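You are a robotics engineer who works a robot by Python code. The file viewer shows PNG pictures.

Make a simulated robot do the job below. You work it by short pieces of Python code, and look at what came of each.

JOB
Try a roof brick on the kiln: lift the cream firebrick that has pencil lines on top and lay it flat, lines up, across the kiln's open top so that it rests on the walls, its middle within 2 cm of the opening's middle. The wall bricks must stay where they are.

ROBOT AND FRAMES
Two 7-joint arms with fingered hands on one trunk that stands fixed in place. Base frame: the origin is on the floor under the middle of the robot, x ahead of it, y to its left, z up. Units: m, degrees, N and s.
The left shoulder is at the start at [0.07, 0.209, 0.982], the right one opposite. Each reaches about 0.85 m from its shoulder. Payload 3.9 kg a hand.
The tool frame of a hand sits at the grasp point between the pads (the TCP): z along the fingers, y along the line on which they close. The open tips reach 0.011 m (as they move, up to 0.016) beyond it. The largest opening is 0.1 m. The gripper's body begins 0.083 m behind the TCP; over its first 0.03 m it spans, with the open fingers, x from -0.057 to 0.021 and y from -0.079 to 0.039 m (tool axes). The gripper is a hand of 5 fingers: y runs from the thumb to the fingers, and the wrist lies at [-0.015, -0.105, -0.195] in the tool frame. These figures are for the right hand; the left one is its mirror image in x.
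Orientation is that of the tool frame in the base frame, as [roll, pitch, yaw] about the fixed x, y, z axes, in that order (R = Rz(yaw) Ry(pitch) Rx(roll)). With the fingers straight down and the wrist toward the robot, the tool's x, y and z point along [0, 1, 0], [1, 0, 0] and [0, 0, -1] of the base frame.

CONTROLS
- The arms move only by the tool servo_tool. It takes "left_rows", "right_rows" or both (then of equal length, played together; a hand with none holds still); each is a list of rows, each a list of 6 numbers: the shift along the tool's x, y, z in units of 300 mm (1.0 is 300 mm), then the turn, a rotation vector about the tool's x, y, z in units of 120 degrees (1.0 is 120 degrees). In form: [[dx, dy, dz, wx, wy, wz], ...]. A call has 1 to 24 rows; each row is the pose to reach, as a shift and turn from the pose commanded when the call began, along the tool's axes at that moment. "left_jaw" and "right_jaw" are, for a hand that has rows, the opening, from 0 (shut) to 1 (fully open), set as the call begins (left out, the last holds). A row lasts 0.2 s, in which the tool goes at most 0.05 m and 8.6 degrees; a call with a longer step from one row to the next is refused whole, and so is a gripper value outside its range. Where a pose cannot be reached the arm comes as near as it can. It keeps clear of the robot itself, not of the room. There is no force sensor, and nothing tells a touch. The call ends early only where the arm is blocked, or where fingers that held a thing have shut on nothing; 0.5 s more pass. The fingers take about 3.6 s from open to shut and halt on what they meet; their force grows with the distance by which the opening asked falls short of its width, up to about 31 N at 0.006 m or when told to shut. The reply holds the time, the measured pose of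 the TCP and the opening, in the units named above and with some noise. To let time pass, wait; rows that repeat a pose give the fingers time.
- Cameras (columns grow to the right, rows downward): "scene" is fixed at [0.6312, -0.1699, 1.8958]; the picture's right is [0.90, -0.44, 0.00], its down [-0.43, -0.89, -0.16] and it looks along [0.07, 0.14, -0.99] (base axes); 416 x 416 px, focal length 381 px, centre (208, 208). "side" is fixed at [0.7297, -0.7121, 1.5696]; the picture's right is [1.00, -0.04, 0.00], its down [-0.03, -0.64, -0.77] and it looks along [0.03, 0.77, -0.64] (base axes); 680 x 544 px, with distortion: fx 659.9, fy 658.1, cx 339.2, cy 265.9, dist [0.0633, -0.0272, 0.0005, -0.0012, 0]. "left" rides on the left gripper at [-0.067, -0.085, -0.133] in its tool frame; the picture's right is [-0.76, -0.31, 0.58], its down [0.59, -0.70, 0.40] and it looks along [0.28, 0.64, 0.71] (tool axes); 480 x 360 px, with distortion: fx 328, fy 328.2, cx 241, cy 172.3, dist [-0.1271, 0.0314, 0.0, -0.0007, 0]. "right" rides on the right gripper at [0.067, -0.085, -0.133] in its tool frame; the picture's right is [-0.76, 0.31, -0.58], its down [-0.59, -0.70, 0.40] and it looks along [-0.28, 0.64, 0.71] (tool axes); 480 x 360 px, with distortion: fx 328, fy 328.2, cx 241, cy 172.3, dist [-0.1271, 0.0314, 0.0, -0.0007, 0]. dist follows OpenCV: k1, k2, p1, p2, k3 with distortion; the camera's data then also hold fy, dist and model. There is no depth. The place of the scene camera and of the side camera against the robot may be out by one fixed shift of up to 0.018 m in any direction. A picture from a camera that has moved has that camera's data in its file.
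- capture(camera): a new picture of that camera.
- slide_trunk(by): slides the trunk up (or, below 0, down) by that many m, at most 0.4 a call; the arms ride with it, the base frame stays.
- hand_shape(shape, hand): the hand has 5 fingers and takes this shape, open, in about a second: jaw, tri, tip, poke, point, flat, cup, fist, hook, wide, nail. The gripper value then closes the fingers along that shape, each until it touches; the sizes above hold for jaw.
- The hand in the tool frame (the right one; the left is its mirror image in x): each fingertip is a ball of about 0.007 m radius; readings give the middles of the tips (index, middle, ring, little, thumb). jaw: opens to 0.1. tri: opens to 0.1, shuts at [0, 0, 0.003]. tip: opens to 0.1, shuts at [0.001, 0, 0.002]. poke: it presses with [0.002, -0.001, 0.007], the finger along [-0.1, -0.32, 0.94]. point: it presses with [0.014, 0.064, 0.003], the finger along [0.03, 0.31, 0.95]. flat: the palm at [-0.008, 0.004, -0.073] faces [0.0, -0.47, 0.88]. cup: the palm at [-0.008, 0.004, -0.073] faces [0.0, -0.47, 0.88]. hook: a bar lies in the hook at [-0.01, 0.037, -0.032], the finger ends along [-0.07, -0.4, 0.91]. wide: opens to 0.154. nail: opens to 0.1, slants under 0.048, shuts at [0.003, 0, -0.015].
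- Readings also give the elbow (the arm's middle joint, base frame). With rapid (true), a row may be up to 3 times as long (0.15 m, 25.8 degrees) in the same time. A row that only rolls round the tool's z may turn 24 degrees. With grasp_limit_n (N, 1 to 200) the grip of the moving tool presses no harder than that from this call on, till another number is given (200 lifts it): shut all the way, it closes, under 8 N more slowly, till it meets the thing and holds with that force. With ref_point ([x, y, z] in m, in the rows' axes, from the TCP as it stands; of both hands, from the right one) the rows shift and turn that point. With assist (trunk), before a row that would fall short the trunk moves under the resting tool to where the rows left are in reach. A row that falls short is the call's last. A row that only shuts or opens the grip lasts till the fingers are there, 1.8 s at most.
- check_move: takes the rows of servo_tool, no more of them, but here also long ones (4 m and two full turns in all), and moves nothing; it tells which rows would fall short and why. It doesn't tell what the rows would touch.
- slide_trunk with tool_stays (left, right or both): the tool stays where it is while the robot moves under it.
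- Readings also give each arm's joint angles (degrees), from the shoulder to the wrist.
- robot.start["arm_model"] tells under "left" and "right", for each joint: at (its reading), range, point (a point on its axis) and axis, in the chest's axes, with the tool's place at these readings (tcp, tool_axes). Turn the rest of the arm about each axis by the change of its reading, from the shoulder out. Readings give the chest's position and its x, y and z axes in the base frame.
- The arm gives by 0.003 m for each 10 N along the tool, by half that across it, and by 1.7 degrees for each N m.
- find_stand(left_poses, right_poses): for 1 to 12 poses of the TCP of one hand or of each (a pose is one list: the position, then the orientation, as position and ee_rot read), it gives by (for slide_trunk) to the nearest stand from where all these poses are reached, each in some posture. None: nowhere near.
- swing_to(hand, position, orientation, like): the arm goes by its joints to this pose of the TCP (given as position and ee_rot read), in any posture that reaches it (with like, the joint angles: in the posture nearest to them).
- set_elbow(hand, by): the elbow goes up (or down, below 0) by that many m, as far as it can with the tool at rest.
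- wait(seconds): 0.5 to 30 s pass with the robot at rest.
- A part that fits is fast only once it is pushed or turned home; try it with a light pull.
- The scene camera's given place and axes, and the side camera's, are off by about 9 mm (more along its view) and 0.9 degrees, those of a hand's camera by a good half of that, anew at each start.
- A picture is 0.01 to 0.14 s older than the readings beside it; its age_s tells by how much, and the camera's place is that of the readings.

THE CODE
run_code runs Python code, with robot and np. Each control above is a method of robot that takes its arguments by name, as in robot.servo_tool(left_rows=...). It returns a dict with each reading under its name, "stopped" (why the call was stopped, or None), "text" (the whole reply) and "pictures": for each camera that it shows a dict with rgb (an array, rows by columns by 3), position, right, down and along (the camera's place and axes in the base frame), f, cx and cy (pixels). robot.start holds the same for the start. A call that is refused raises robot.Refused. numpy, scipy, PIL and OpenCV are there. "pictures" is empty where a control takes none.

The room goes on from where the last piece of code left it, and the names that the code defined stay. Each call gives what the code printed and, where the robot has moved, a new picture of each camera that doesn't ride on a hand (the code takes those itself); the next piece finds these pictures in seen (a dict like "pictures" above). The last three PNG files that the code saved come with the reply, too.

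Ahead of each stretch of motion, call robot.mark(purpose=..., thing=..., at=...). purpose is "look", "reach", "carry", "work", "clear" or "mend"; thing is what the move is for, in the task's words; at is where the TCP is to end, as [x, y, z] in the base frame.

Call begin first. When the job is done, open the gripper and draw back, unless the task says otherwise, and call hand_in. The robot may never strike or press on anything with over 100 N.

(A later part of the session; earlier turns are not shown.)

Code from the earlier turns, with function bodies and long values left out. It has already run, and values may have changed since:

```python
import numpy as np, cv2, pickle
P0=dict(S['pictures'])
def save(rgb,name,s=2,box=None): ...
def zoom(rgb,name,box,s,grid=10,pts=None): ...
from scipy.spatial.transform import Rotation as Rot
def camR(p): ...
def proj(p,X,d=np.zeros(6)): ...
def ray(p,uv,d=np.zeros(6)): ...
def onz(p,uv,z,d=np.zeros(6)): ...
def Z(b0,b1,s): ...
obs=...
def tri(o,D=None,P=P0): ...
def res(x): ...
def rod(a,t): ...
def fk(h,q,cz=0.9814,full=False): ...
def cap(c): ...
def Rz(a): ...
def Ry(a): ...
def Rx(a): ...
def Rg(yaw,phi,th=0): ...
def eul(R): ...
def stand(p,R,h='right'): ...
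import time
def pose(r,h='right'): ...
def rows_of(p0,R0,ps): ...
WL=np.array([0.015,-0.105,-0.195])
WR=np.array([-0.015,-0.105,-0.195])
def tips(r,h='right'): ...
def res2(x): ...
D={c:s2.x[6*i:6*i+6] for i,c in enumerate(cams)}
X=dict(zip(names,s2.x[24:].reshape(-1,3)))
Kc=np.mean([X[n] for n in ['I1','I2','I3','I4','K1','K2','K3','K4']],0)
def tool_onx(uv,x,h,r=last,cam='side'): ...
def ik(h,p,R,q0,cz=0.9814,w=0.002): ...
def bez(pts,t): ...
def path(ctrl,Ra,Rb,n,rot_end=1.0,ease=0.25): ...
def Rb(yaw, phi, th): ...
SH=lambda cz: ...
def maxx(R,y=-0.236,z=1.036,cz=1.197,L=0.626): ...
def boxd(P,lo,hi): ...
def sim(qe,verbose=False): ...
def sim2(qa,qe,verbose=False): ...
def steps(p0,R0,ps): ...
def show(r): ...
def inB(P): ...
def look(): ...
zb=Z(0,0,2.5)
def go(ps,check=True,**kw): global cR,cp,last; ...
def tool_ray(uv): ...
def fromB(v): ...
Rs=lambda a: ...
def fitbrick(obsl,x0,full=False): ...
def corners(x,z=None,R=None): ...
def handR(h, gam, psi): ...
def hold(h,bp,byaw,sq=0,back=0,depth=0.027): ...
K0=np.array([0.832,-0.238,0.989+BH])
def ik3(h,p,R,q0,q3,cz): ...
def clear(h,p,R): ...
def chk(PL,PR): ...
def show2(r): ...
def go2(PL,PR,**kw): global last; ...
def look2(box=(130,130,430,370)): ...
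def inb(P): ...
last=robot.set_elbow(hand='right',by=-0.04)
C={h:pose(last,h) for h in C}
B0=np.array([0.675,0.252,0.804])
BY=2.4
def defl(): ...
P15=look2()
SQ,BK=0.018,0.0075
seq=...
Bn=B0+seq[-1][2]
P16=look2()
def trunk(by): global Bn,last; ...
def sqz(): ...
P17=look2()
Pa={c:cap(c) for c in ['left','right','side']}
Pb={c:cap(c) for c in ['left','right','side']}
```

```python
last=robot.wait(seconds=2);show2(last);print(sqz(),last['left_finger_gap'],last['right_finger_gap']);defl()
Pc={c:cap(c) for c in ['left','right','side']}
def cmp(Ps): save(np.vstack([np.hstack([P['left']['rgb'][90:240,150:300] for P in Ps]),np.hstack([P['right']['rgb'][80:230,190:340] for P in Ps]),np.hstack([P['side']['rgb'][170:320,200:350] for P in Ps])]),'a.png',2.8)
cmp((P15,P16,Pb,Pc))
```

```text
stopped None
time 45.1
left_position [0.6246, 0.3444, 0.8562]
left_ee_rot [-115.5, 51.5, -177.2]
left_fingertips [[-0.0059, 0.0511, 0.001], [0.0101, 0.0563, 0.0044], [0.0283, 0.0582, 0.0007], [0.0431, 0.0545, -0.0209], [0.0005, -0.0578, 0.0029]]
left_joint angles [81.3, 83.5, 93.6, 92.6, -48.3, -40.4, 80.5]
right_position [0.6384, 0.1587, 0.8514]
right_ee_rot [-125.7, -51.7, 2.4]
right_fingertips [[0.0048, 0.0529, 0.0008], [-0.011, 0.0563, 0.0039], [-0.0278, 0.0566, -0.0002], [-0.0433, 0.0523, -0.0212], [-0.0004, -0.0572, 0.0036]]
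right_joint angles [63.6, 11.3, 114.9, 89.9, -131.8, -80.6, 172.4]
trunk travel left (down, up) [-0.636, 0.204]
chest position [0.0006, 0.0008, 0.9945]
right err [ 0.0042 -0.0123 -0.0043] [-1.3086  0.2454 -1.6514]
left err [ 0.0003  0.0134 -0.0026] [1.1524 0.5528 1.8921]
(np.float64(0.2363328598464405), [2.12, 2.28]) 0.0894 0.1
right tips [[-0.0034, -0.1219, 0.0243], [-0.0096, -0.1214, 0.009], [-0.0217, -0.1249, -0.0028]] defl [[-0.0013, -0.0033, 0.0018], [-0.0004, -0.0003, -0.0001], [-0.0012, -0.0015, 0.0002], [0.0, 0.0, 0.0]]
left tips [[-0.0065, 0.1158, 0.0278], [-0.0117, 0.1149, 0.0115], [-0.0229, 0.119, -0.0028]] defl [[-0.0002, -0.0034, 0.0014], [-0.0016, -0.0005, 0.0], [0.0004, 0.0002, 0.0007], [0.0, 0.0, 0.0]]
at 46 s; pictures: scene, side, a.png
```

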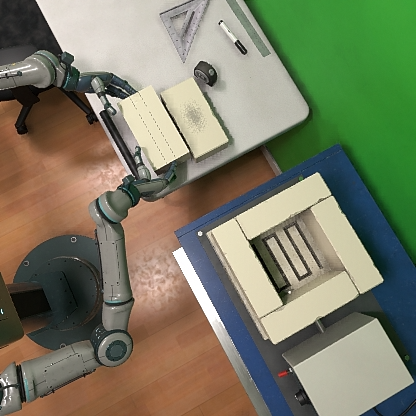

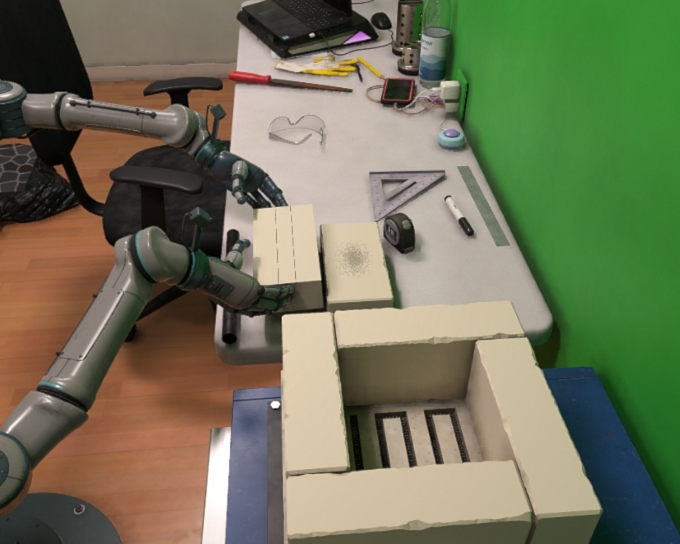

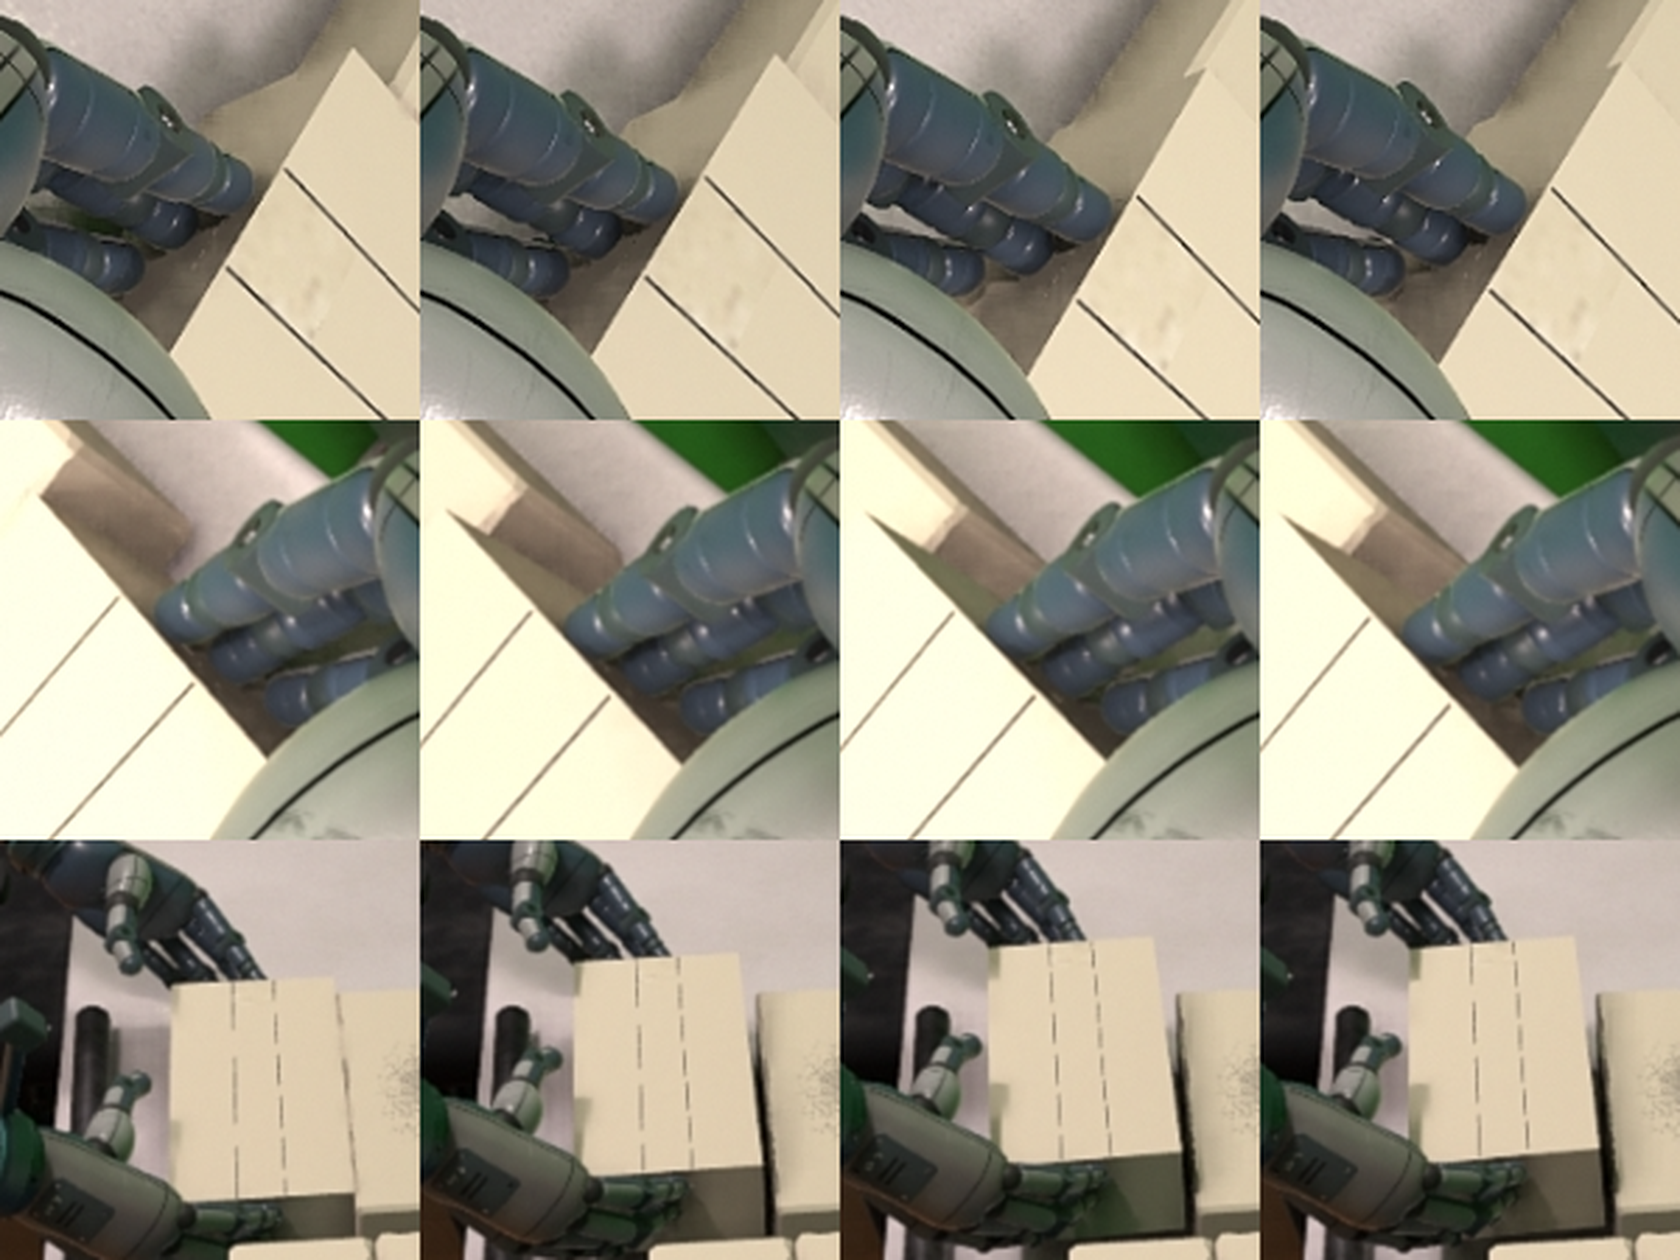

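```python
def wd(h,p,R,cz): return round(float(np.linalg.norm(p+R@(WL if h=='left' else WR)-[0.0695,0.209 if h=='left' else -0.2083,cz])),4)
def carry_path(Bn,dz=0):
    T=np.array([0.833,-0.238,1.0515+0.02+dz])
    return [p for p,_ in path([Bn,Bn+[0,-0.05,0.075],[0.70,0.0,1.085+dz],[0.74,-0.238,1.09+dz],T],np.eye(3),np.eye(3),24,ease=0.33)]
bs=carry_path(Bn,-0.2)
t=chk([hold('left',b,BY,SQ,BK) for b in bs],[hold('right',b,BY,SQ,BK) for b in bs]);print(t)
for b in bs: print(b+[0,0,.2],[wd(h,*hold(h,b,BY,SQ,BK),0.9934) for h in C])
if 'every row is in reach' in t:
    trunk(0.2);print(sqz())
    P18=look2((100,0,450,300))
```

```text
every row is in reach
left fingertips at the last pose, as now bent (base frame): [[0.828, -0.134, 0.867], [0.823, -0.133, 0.849], [0.812, -0.131, 0.836], [0.792, -0.114, 0.832], [0.748, -0.183, 0.923]]
right fingertips at the last pose, as now bent (base frame): [[0.839, -0.342, 0.864], [0.833, -0.342, 0.847], [0.821, -0.346, 0.835], [0.801, -0.362, 0.832], [0.761, -0.282, 0.915]]
[0.669  0.2468 1.0408] [0.4867, 0.476]
[0.6691 0.2427 1.0458] [0.4843, 0.4736]
[0.6695 0.235  1.0532] [0.4802, 0.4695]
[0.6705 0.2225 1.0617] [0.4744, 0.4637]
[0.6723 0.205  1.0698] [0.4672, 0.4568]
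[0.675  0.1826 1.0767] [0.4593, 0.4493]
[0.6787 0.1554 1.082 ] [0.4515, 0.4422]
[0.6835 0.1237 1.0859] [0.4448, 0.4364]
[0.689  0.0901 1.0883] [0.4405, 0.4332]
[0.6951 0.0566 1.0895] [0.4393, 0.4331]
[0.7016 0.0231 1.0899] [0.4413, 0.4363]
[ 0.7088 -0.0102  1.0898] [0.4464, 0.4426]
[ 0.7167 -0.0434  1.0892] [0.4548, 0.4521]
[ 0.7255 -0.0763  1.0883] [0.4663, 0.4648]
[ 0.7354 -0.1089  1.087 ] [0.4811, 0.4806]
[ 0.7469 -0.141   1.0855] [0.4991, 0.4996]
[ 0.7598 -0.1706  1.0837] [0.5193, 0.5207]
[ 0.7734 -0.1949  1.0817] [0.5396, 0.5416]
[ 0.7874 -0.2138  1.0795] [0.5592, 0.5616]
[ 0.8015 -0.2269  1.0772] [0.5769, 0.5795]
[ 0.8144 -0.2343  1.075 ] [0.5916, 0.5943]
[ 0.8246 -0.2373  1.0731] [0.6021, 0.6048]
[ 0.8309 -0.238   1.0719] [0.6082, 0.6109]
[ 0.833  -0.238   1.0715] [0.6102, 0.6129]
stopped None
time 51.4
left_position [0.6249, 0.3434, 1.053]
left_ee_rot [-115.5, 51.5, -177.2]
left_fingertips [[-0.0062, 0.0532, 0.0009], [0.0107, 0.0564, 0.004], [0.0283, 0.0582, 0.0007], [0.0431, 0.0545, -0.0209], [0.0005, -0.0578, 0.0029]]
left_joint angles [80.0, 83.5, 94.8, 92.7, -48.6, -40.4, 80.6]
right_position [0.6392, 0.1595, 1.0516]
right_ee_rot [-125.7, -51.7, 2.5]
right_fingertips [[0.0064, 0.0519, 0.0013], [-0.011, 0.0563, 0.0039], [-0.0278, 0.0566, -0.0002], [-0.0433, 0.0523, -0.0212], [-0.0004, -0.0572, 0.0036]]
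right_joint angles [63.4, 11.3, 115.0, 89.9, -131.9, -80.5, 172.3]
trunk travel left (down, up) [-0.836, 0.004]
chest position [0.0025, 0.0008, 1.1942]
right err [ 0.005  -0.0115 -0.0041] [-1.3089  0.2442 -1.5514]
left err [ 0.0006  0.0124 -0.0058] [1.1524 0.5528 1.8921]
(np.float64(0.23490533440486955), [2.04, 2.28])
at 53 s; pictures: scene, side, a.png, b.png, c.png
```

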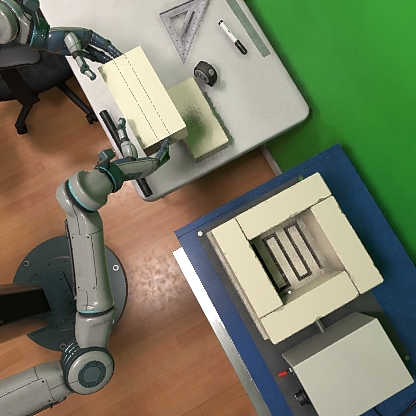

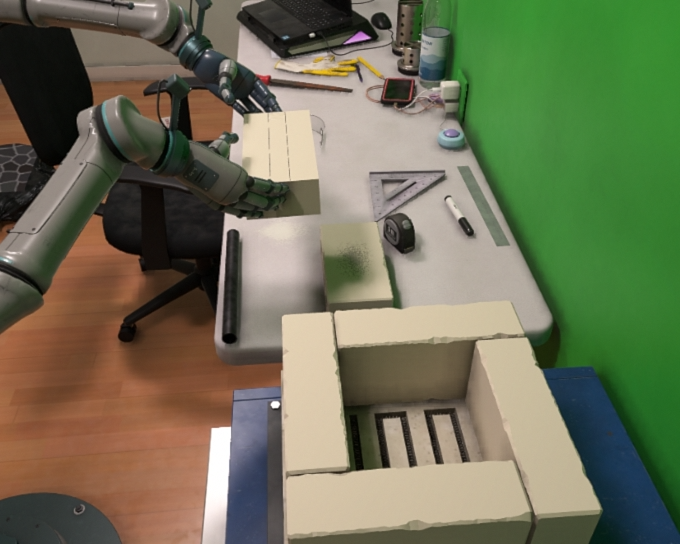

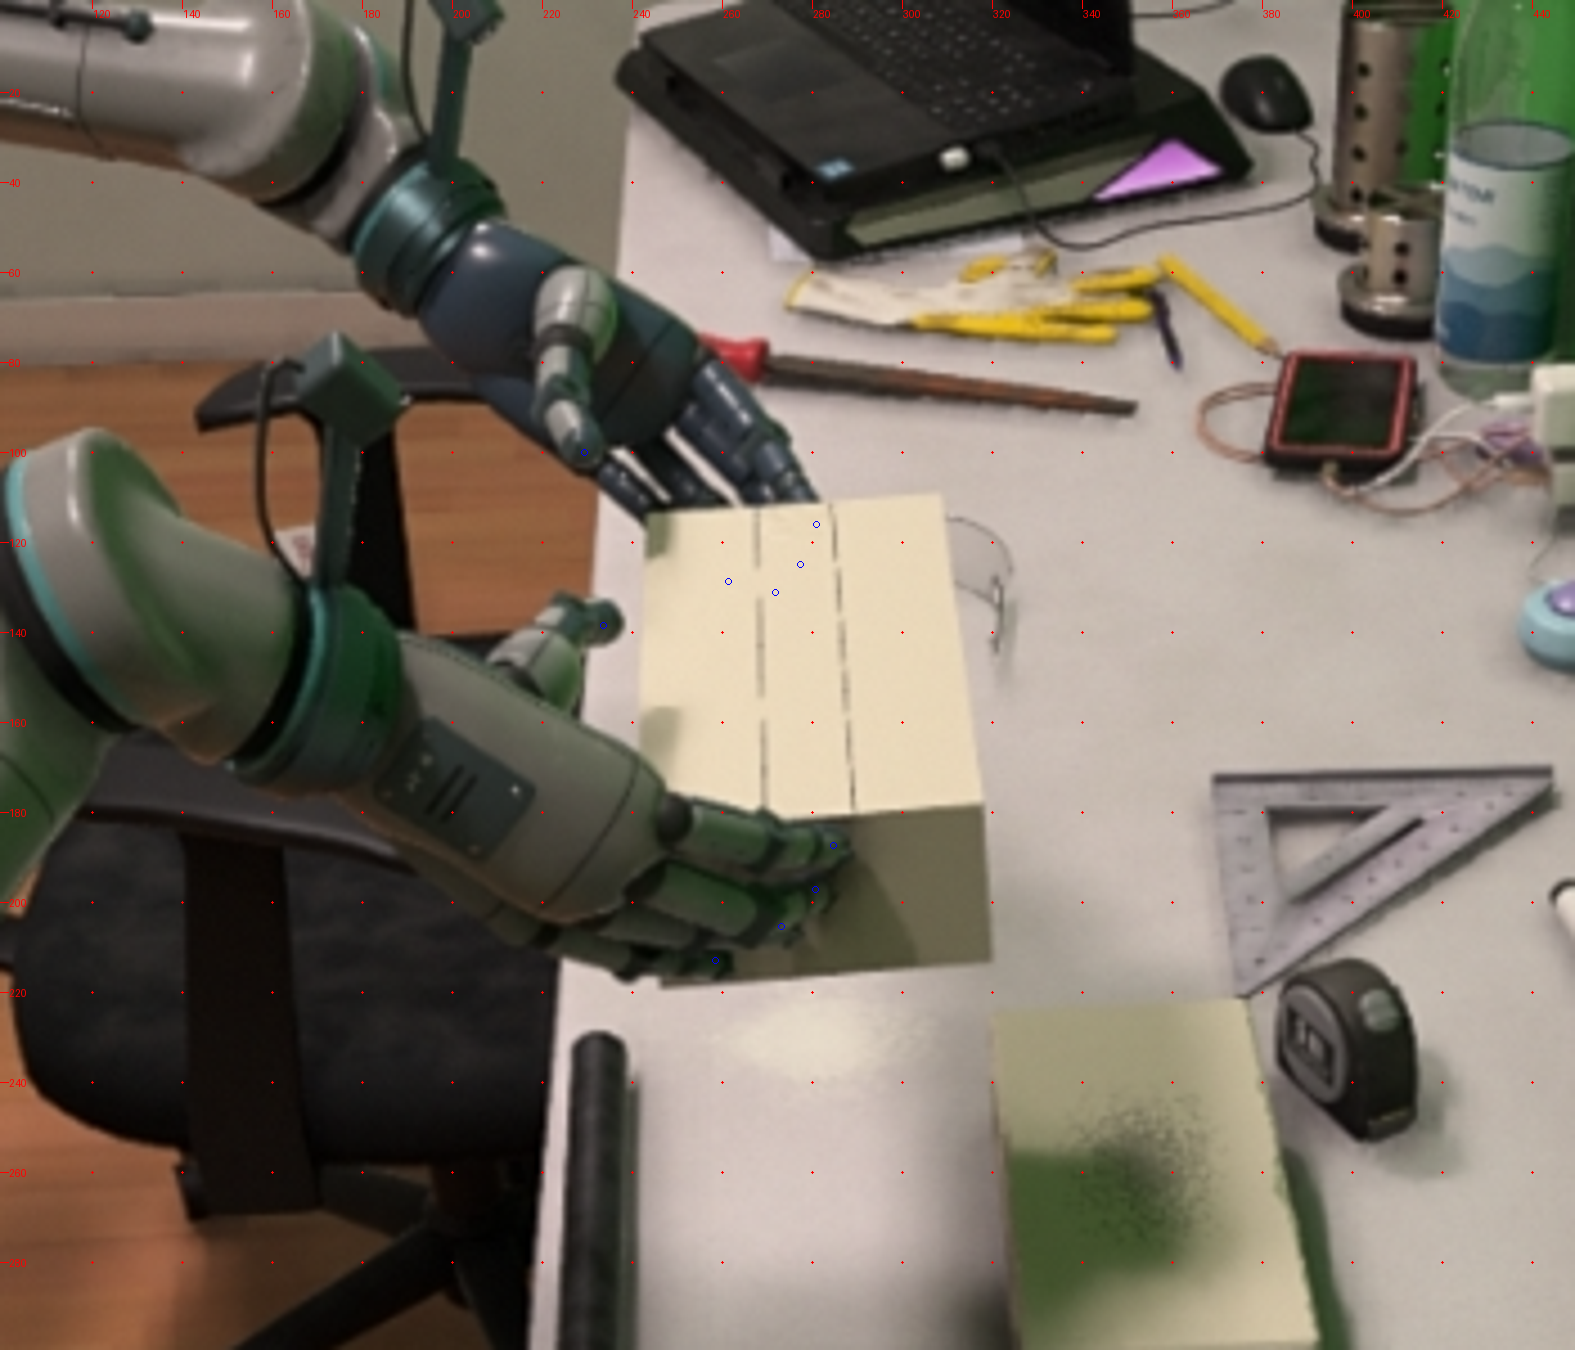

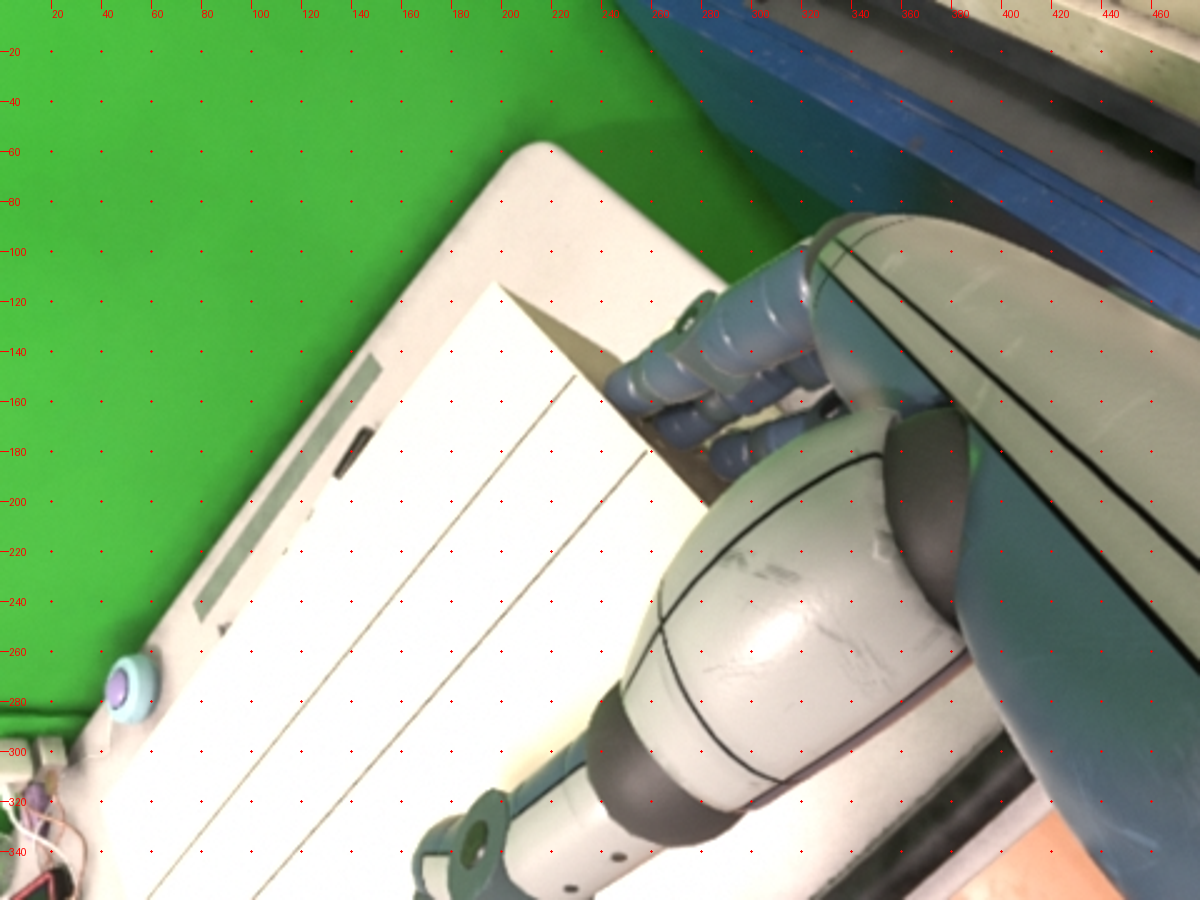

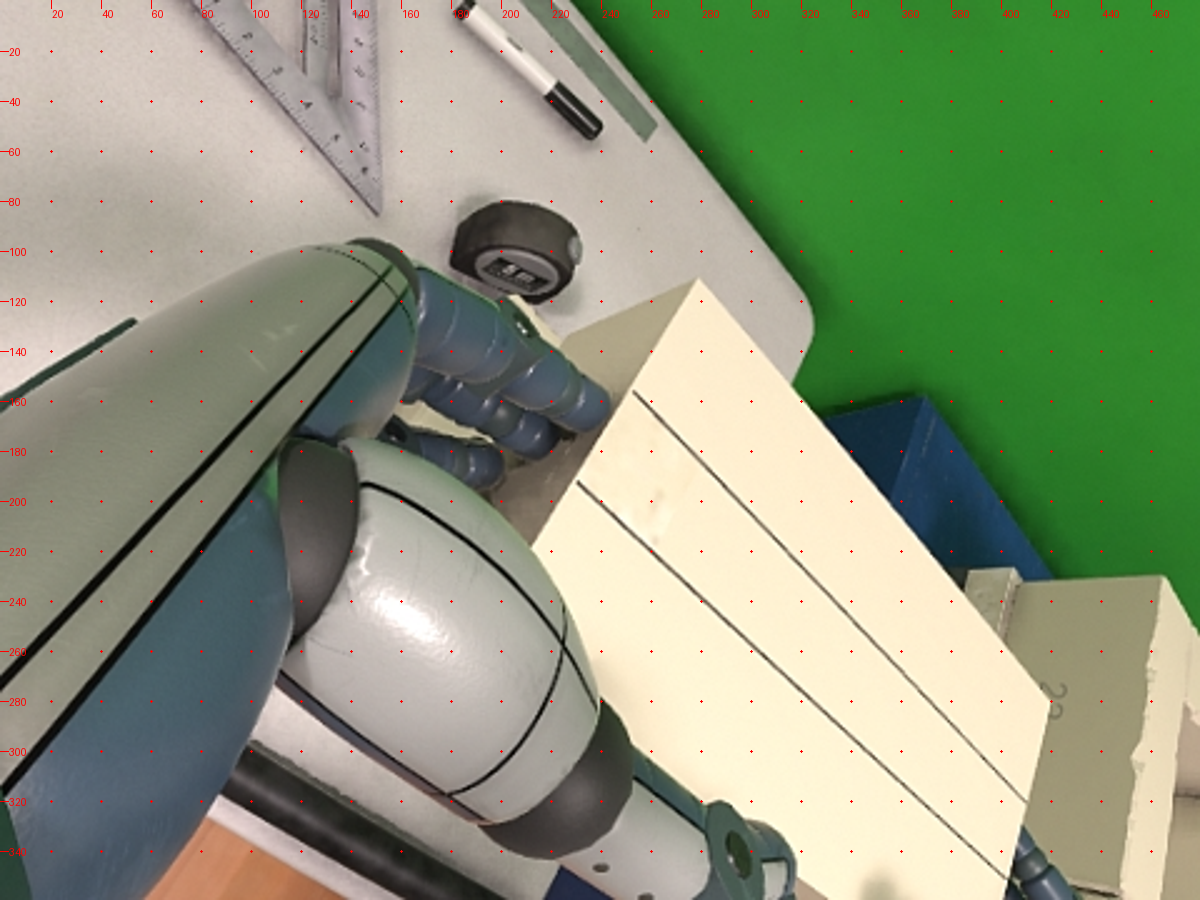

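```python
z5=Z(100,0,4.5)
o=[(P18['side'],'side',n,z5(*uv)) for n,uv in [('Ab',(660,988)),('Bb',(991,960)),('B',(981,802)),('C',(940,493)),('D',(647,514))]]+[(P18['left'],'left',n,zb(*uv)) for n,uv in [('C',(699,278)),('B',(1052,702))]]+[(P18['right'],'right','B',zb(496,282))]
xf,rr=fitbrick(o,[0.67,0.25,3,1.04,0,0],True);print(xf,rr,Bn)
if abs(xf[3]-Bn[2])<0.008:
    bs=carry_path(Bn)
    ok=go2([hold('left',b,BY,SQ,BK) for b in bs],[hold('right',b,BY,SQ,BK) for b in bs]);Bn=bs[-1];print(ok,sqz())
    P19=look2((240,200,600,544));r19=last
```

```text
[ 0.6642  0.2484  3.3091  1.0392 -0.0143 -1.8708] [-0.4 -0.1  0.7 -0.   0.6  0.6  0.4 -0.  -0.5  0.1 -0.  -0.  -0.7  1.3 -0.8 -0.2] [0.669 0.248 1.039]
stopped None
time 60.1
left_position [0.7938, -0.142, 1.0867]
left_ee_rot [-115.9, 51.5, -177.8]
left_fingertips [[-0.0061, 0.0508, 0.0005], [0.0107, 0.0564, 0.004], [0.0283, 0.0582, 0.0007], [0.0431, 0.0545, -0.0209], [0.0005, -0.0578, 0.0029]]
left_joint angles [88.5, -1.8, 92.0, 37.2, -94.3, -40.0, 134.7]
right_position [0.7998, -0.3277, 1.0818]
right_ee_rot [-125.0, -51.2, 2.2]
right_fingertips [[0.0064, 0.0519, 0.0013], [-0.011, 0.0563, 0.0039], [-0.0278, 0.0566, -0.0002], [-0.0433, 0.0523, -0.0212], [-0.0004, -0.0572, 0.0036]]
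right_joint angles [79.2, 39.3, 120.8, 37.1, -66.5, -61.2, 80.5]
trunk travel left (down, up) [-0.836, 0.004]
chest position [0.001, -0.0005, 1.194]
right err [ 0.0016 -0.0127 -0.0064] [-0.901   0.7644 -1.2972]
left err [ 0.0055  0.013  -0.0046] [1.4027 0.5567 1.6062]
True (np.float64(0.23599212888300428), [1.75, 2.2])
at 61 s; pictures: scene, side, a.png, b.png, c.png
```

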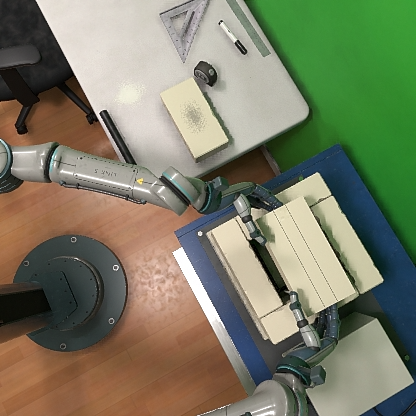

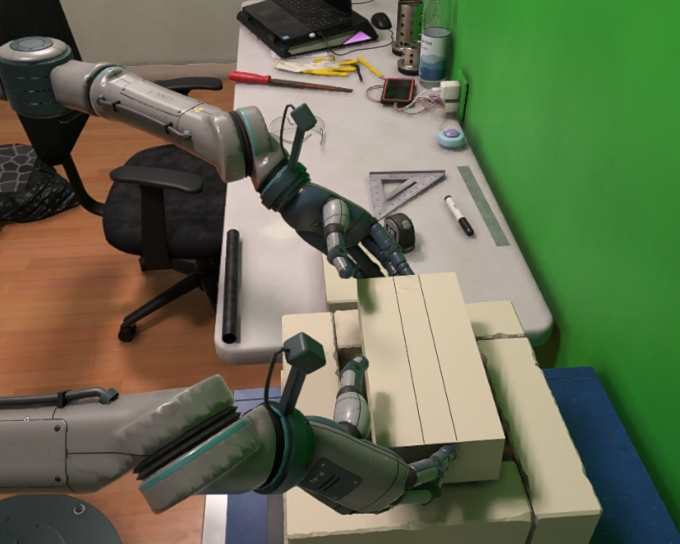

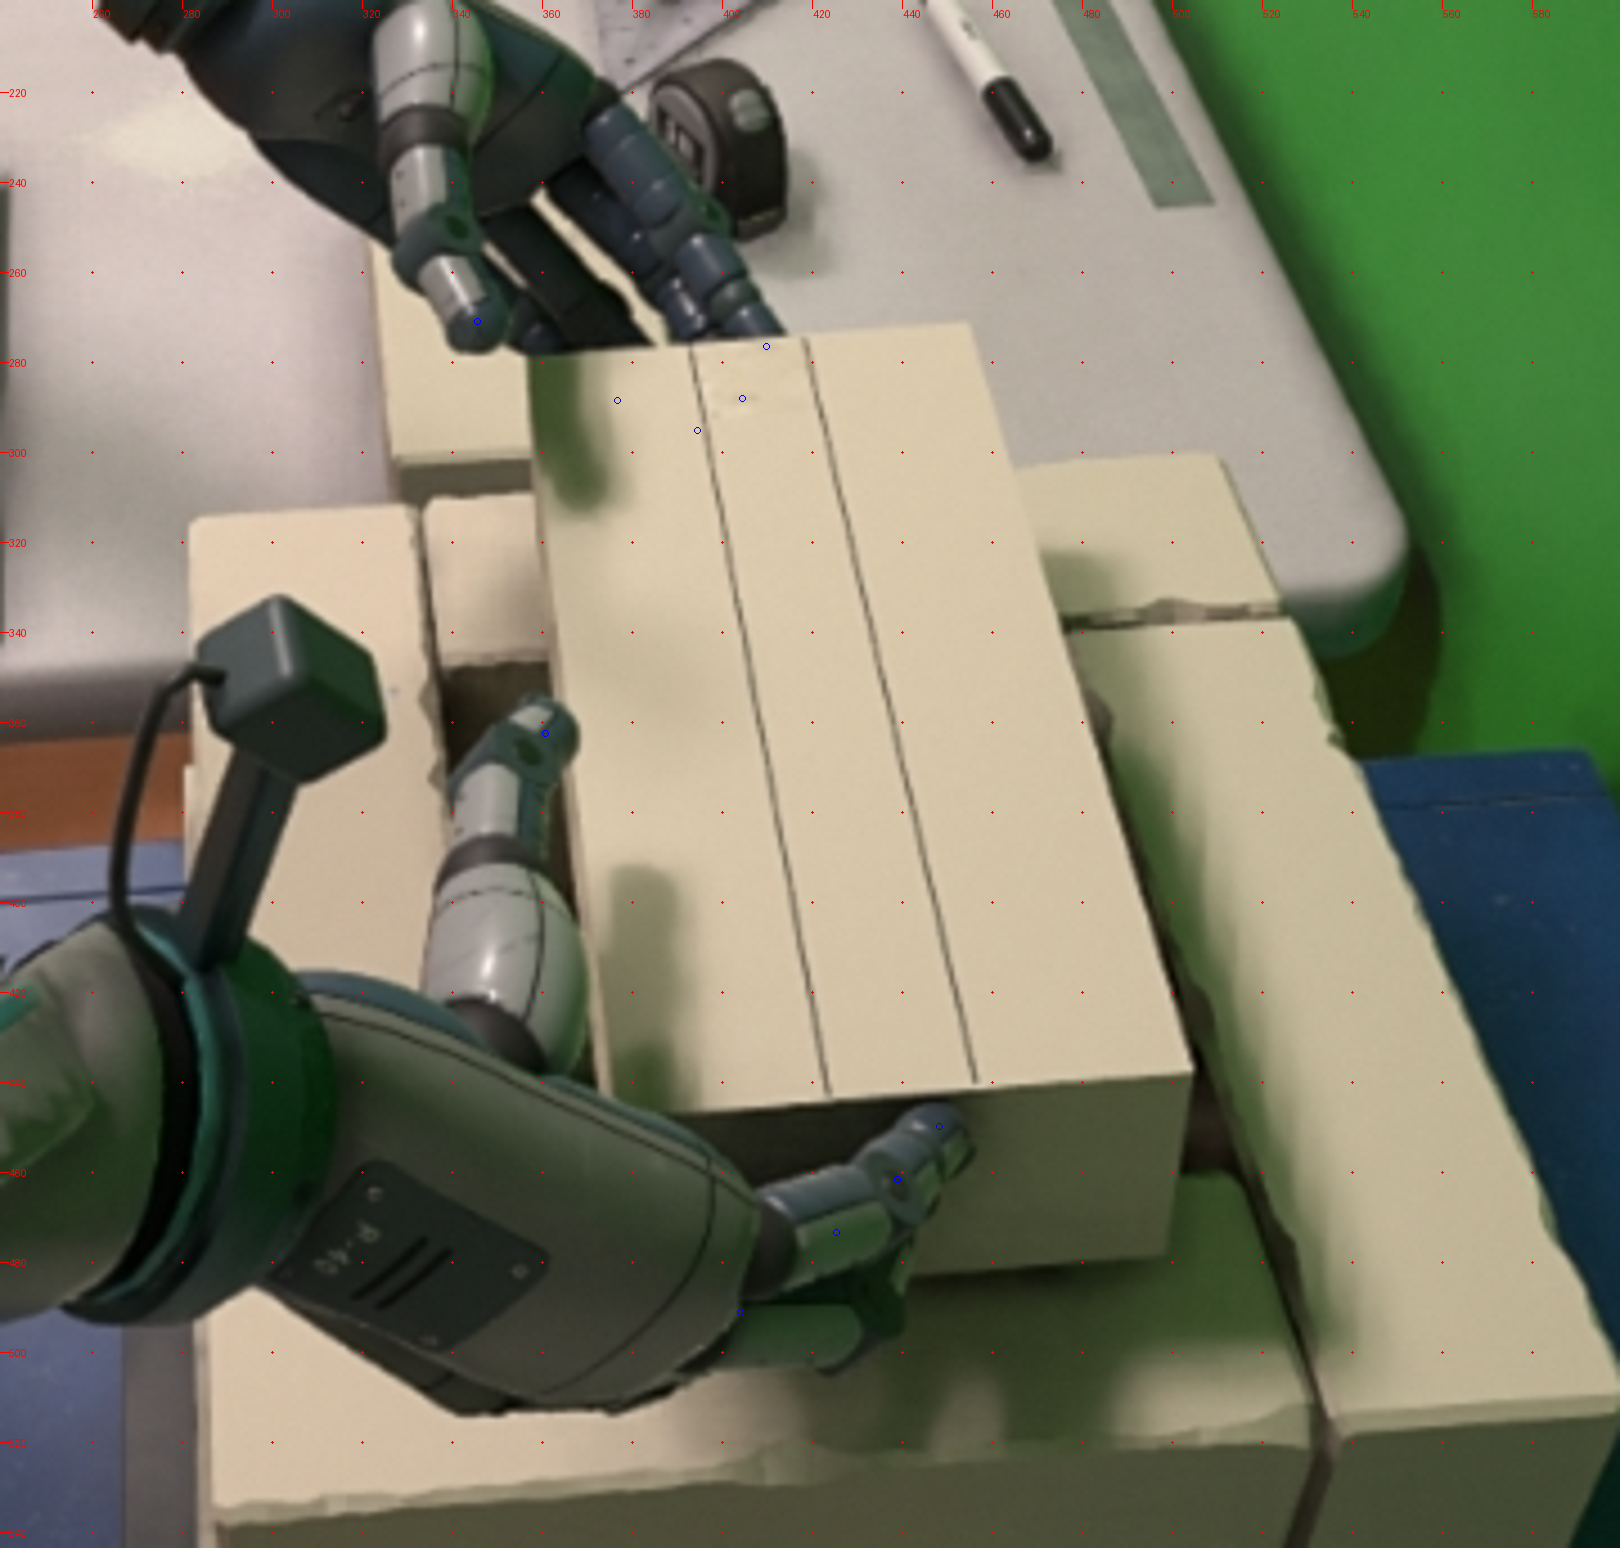

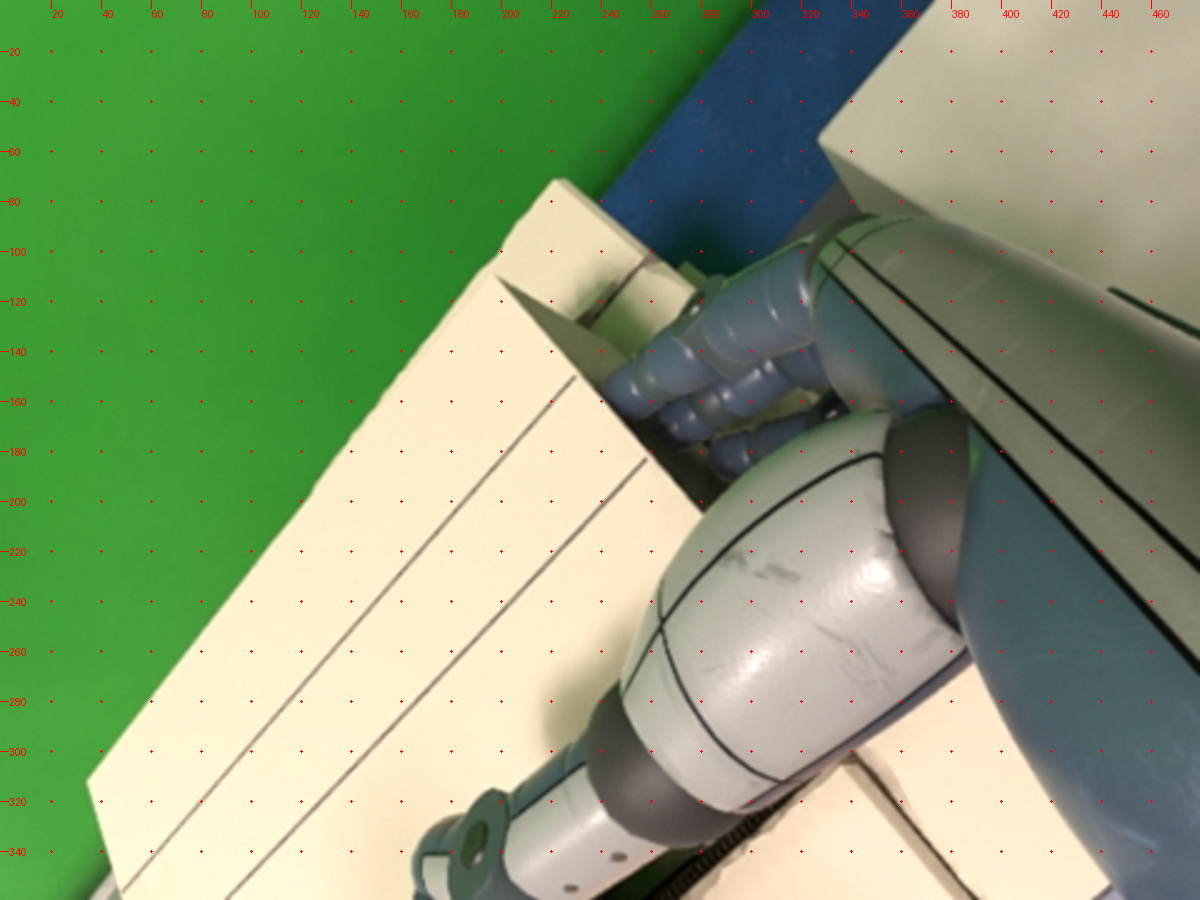

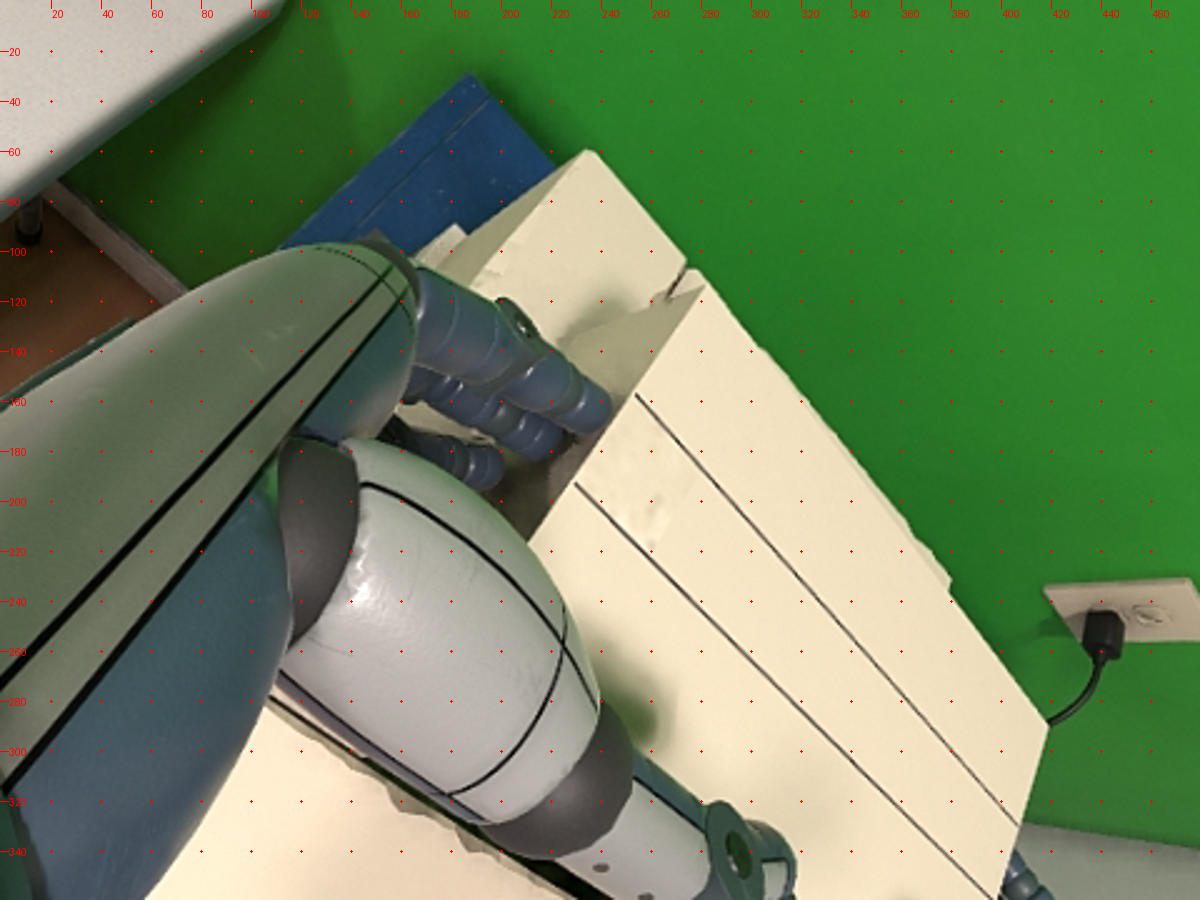

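```python
z6=Z(240,200,4.5)
o=[(P19['side'],'side',n,z6(*uv)) for n,uv in [('Bb',(1168,1254)),('B',(1194,1071)),('C',(969,321)),('D',(529,356))]]+[(P19['left'],'left',n,zb(*uv)) for n,uv in [('C',(704,285)),('B',(1050,724))]]+[(P19['right'],'right',n,zb(*uv)) for n,uv in [('B',(493,274)),('C',(86,781))]]
xf,rr=fitbrick(o,[0.83,-0.24,3,1.07,0,0],True);print(xf,rr,Bn,Kc)
Rf=Rot.from_euler('xyz',[xf[4],xf[5],xf[2]],degrees=True).as_matrix();print(corners(xf,xf[3],Rf))
print('K2',proj(P19['left'],X['K2'],D['left']),zb(590,148),'K2b',proj(P19['left'],X['K2b'],D['left']),zb(687,262),'K3',proj(P19['right'],X['K3'],D['right']),zb(559,176))
PP={'scene':P0['scene'],'side':P0['side'],'left':P19['left'],'right':P19['right']}
print(tri(dict(scene=obs['K2']['scene'],side=obs['K2']['side'],left=zb(590,148)),D,PP),tri(dict(scene=obs['K3']['scene'],side=obs['K3']['side'],right=zb(559,176)),D,PP))
zoom(P19['scene']['rgb'],'a.png',(190,150,400,370),6,pts=proj(P19['scene'],corners(xf,xf[3],Rf)[:4],D['scene']))
print(tips(last),tips(last,'left'))
```

```text
[ 0.8297 -0.2392  1.3021  1.0707  0.4815 -2.6894] [ 0.7 -1.3  2.2 -0.5  0.9 -0.4 -0.5 -0.7  1.6  0.6 -0.4  1.6 -0.1  2.   2.2  0.4] [ 0.833  -0.238   1.0715] [ 0.8319 -0.2381  0.9889]
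[[ 0.775  -0.355   1.0671]
 [ 0.8898 -0.3524  1.0725]
 [ 0.8845 -0.1234  1.0744]
 [ 0.7697 -0.1261  1.069 ]
 [ 0.7779 -0.3544  1.0046]
 [ 0.8927 -0.3518  1.01  ]
 [ 0.8874 -0.1228  1.012 ]
 [ 0.7726 -0.1255  1.0066]]
K2 [[234.8653  60.4426]] (235.5, 58.7) K2b [[273.6034 106.3461]] (274.3, 104.3) K3 [[223.0903  73.1305]] (223.1, 69.9)
[ 0.971  -0.0838  0.9895] [ 0.9845 -0.3774  0.9919]
[[ 0.8386 -0.3549  1.0597]
 [ 0.8317 -0.3556  1.0429]
 [ 0.8197 -0.3596  1.0312]
 [ 0.7984 -0.3752  1.0288]
 [ 0.7633 -0.2933  1.1096]] [[ 0.8327 -0.1188  1.0629]
 [ 0.8274 -0.1197  1.0457]
 [ 0.8164 -0.1163  1.0318]
 [ 0.7966 -0.0993  1.0281]
 [ 0.7549 -0.1714  1.1179]]
at 61 s; pictures: a.png
```

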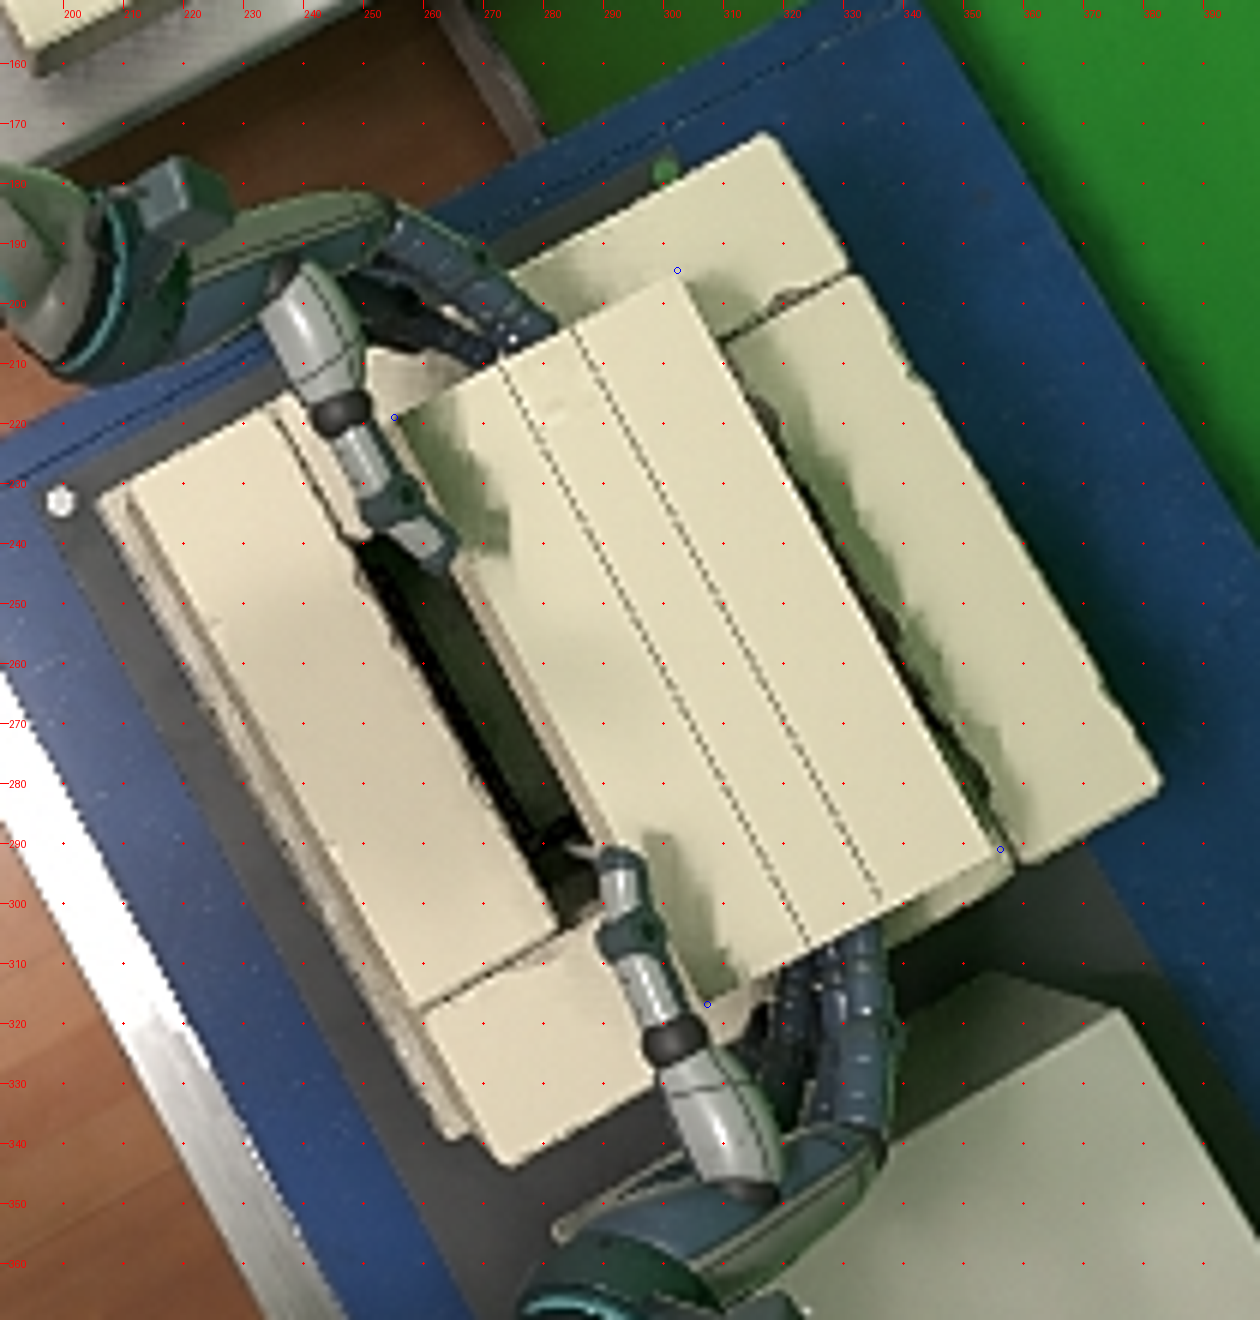

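```python
def rigid(P,c,Rr,d): return (c+Rr@(P[0]-c)+d,Rr@P[1])
cen=np.array([0.8312,-0.2392,1.0395]);base=dict(C)
def pl(h,a,dz): return rigid(base[h],cen,Rz(1.4*a)@Ry(2.0*a)@Rx(-0.4*a),np.array([0.0007*a,0.001*a,dz]))
seq=[(0.15,-0.001),(0.45,-0.004),(0.75,-0.008),(0.95,-0.012),(1,-0.015),(1,-0.0175),(1,-0.0195),(1,-0.0215),(1,-0.0225)]
print([wd(h,*pl(h,*seq[-1]),1.1934) for h in C])
robot.mark(purpose="carry",thing="cream firebrick with pencil lines",at=[float(v) for v in pl('right',*seq[-1])[0]])
ok=go2([pl('left',*s_) for s_ in seq],[pl('right',*s_) for s_ in seq]);print(ok,sqz());print(tips(last),tips(last,'left'))
P20=look2((240,200,600,544));r20=last
```

```text
[0.6214, 0.615]
stopped None
time 64.0
left_position [0.7934, -0.1427, 1.0698]
left_ee_rot [-115.7, 50.3, -175.8]
left_fingertips [[-0.0069, 0.0492, 0.0009], [0.0093, 0.0563, 0.0037], [0.0283, 0.0582, 0.0007], [0.0431, 0.0545, -0.0209], [0.0005, -0.0578, 0.0029]]
left_joint angles [87.6, -3.2, 90.4, 35.1, -94.3, -39.4, 136.6]
right_position [0.8046, -0.3286, 1.0661]
right_ee_rot [-125.7, -50.2, 3.6]
right_fingertips [[0.007, 0.0516, 0.0007], [-0.0099, 0.0561, 0.0038], [-0.0278, 0.0566, -0.0002], [-0.0433, 0.0523, -0.0212], [-0.0004, -0.0572, 0.0036]]
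right_joint angles [80.9, 34.1, 120.8, 26.8, -64.2, -63.0, 74.3]
trunk travel left (down, up) [-0.836, 0.004]
chest position [-0.0003, 0.0001, 1.1937]
right err [ 0.0021 -0.0142 -0.0012] [-1.0153 -0.2857 -1.8228]
left err [0.0047 0.012  0.0001] [ 1.6792 -0.1937  2.0004]
True (np.float64(0.23736776075444696), [2.11, 2.62])
[[ 0.8434 -0.3558  1.0444]
 [ 0.8368 -0.3563  1.0279]
 [ 0.8241 -0.3606  1.0154]
 [ 0.803  -0.3765  1.0136]
 [ 0.7681 -0.2945  1.0942]] [[ 0.8306 -0.1194  1.0465]
 [ 0.8261 -0.1192  1.0292]
 [ 0.814  -0.1165  1.0143]
 [ 0.7936 -0.1001  1.0111]
 [ 0.7561 -0.1732  1.1019]]
at 65 s; pictures: scene, side, a.png, b.png, c.png
```

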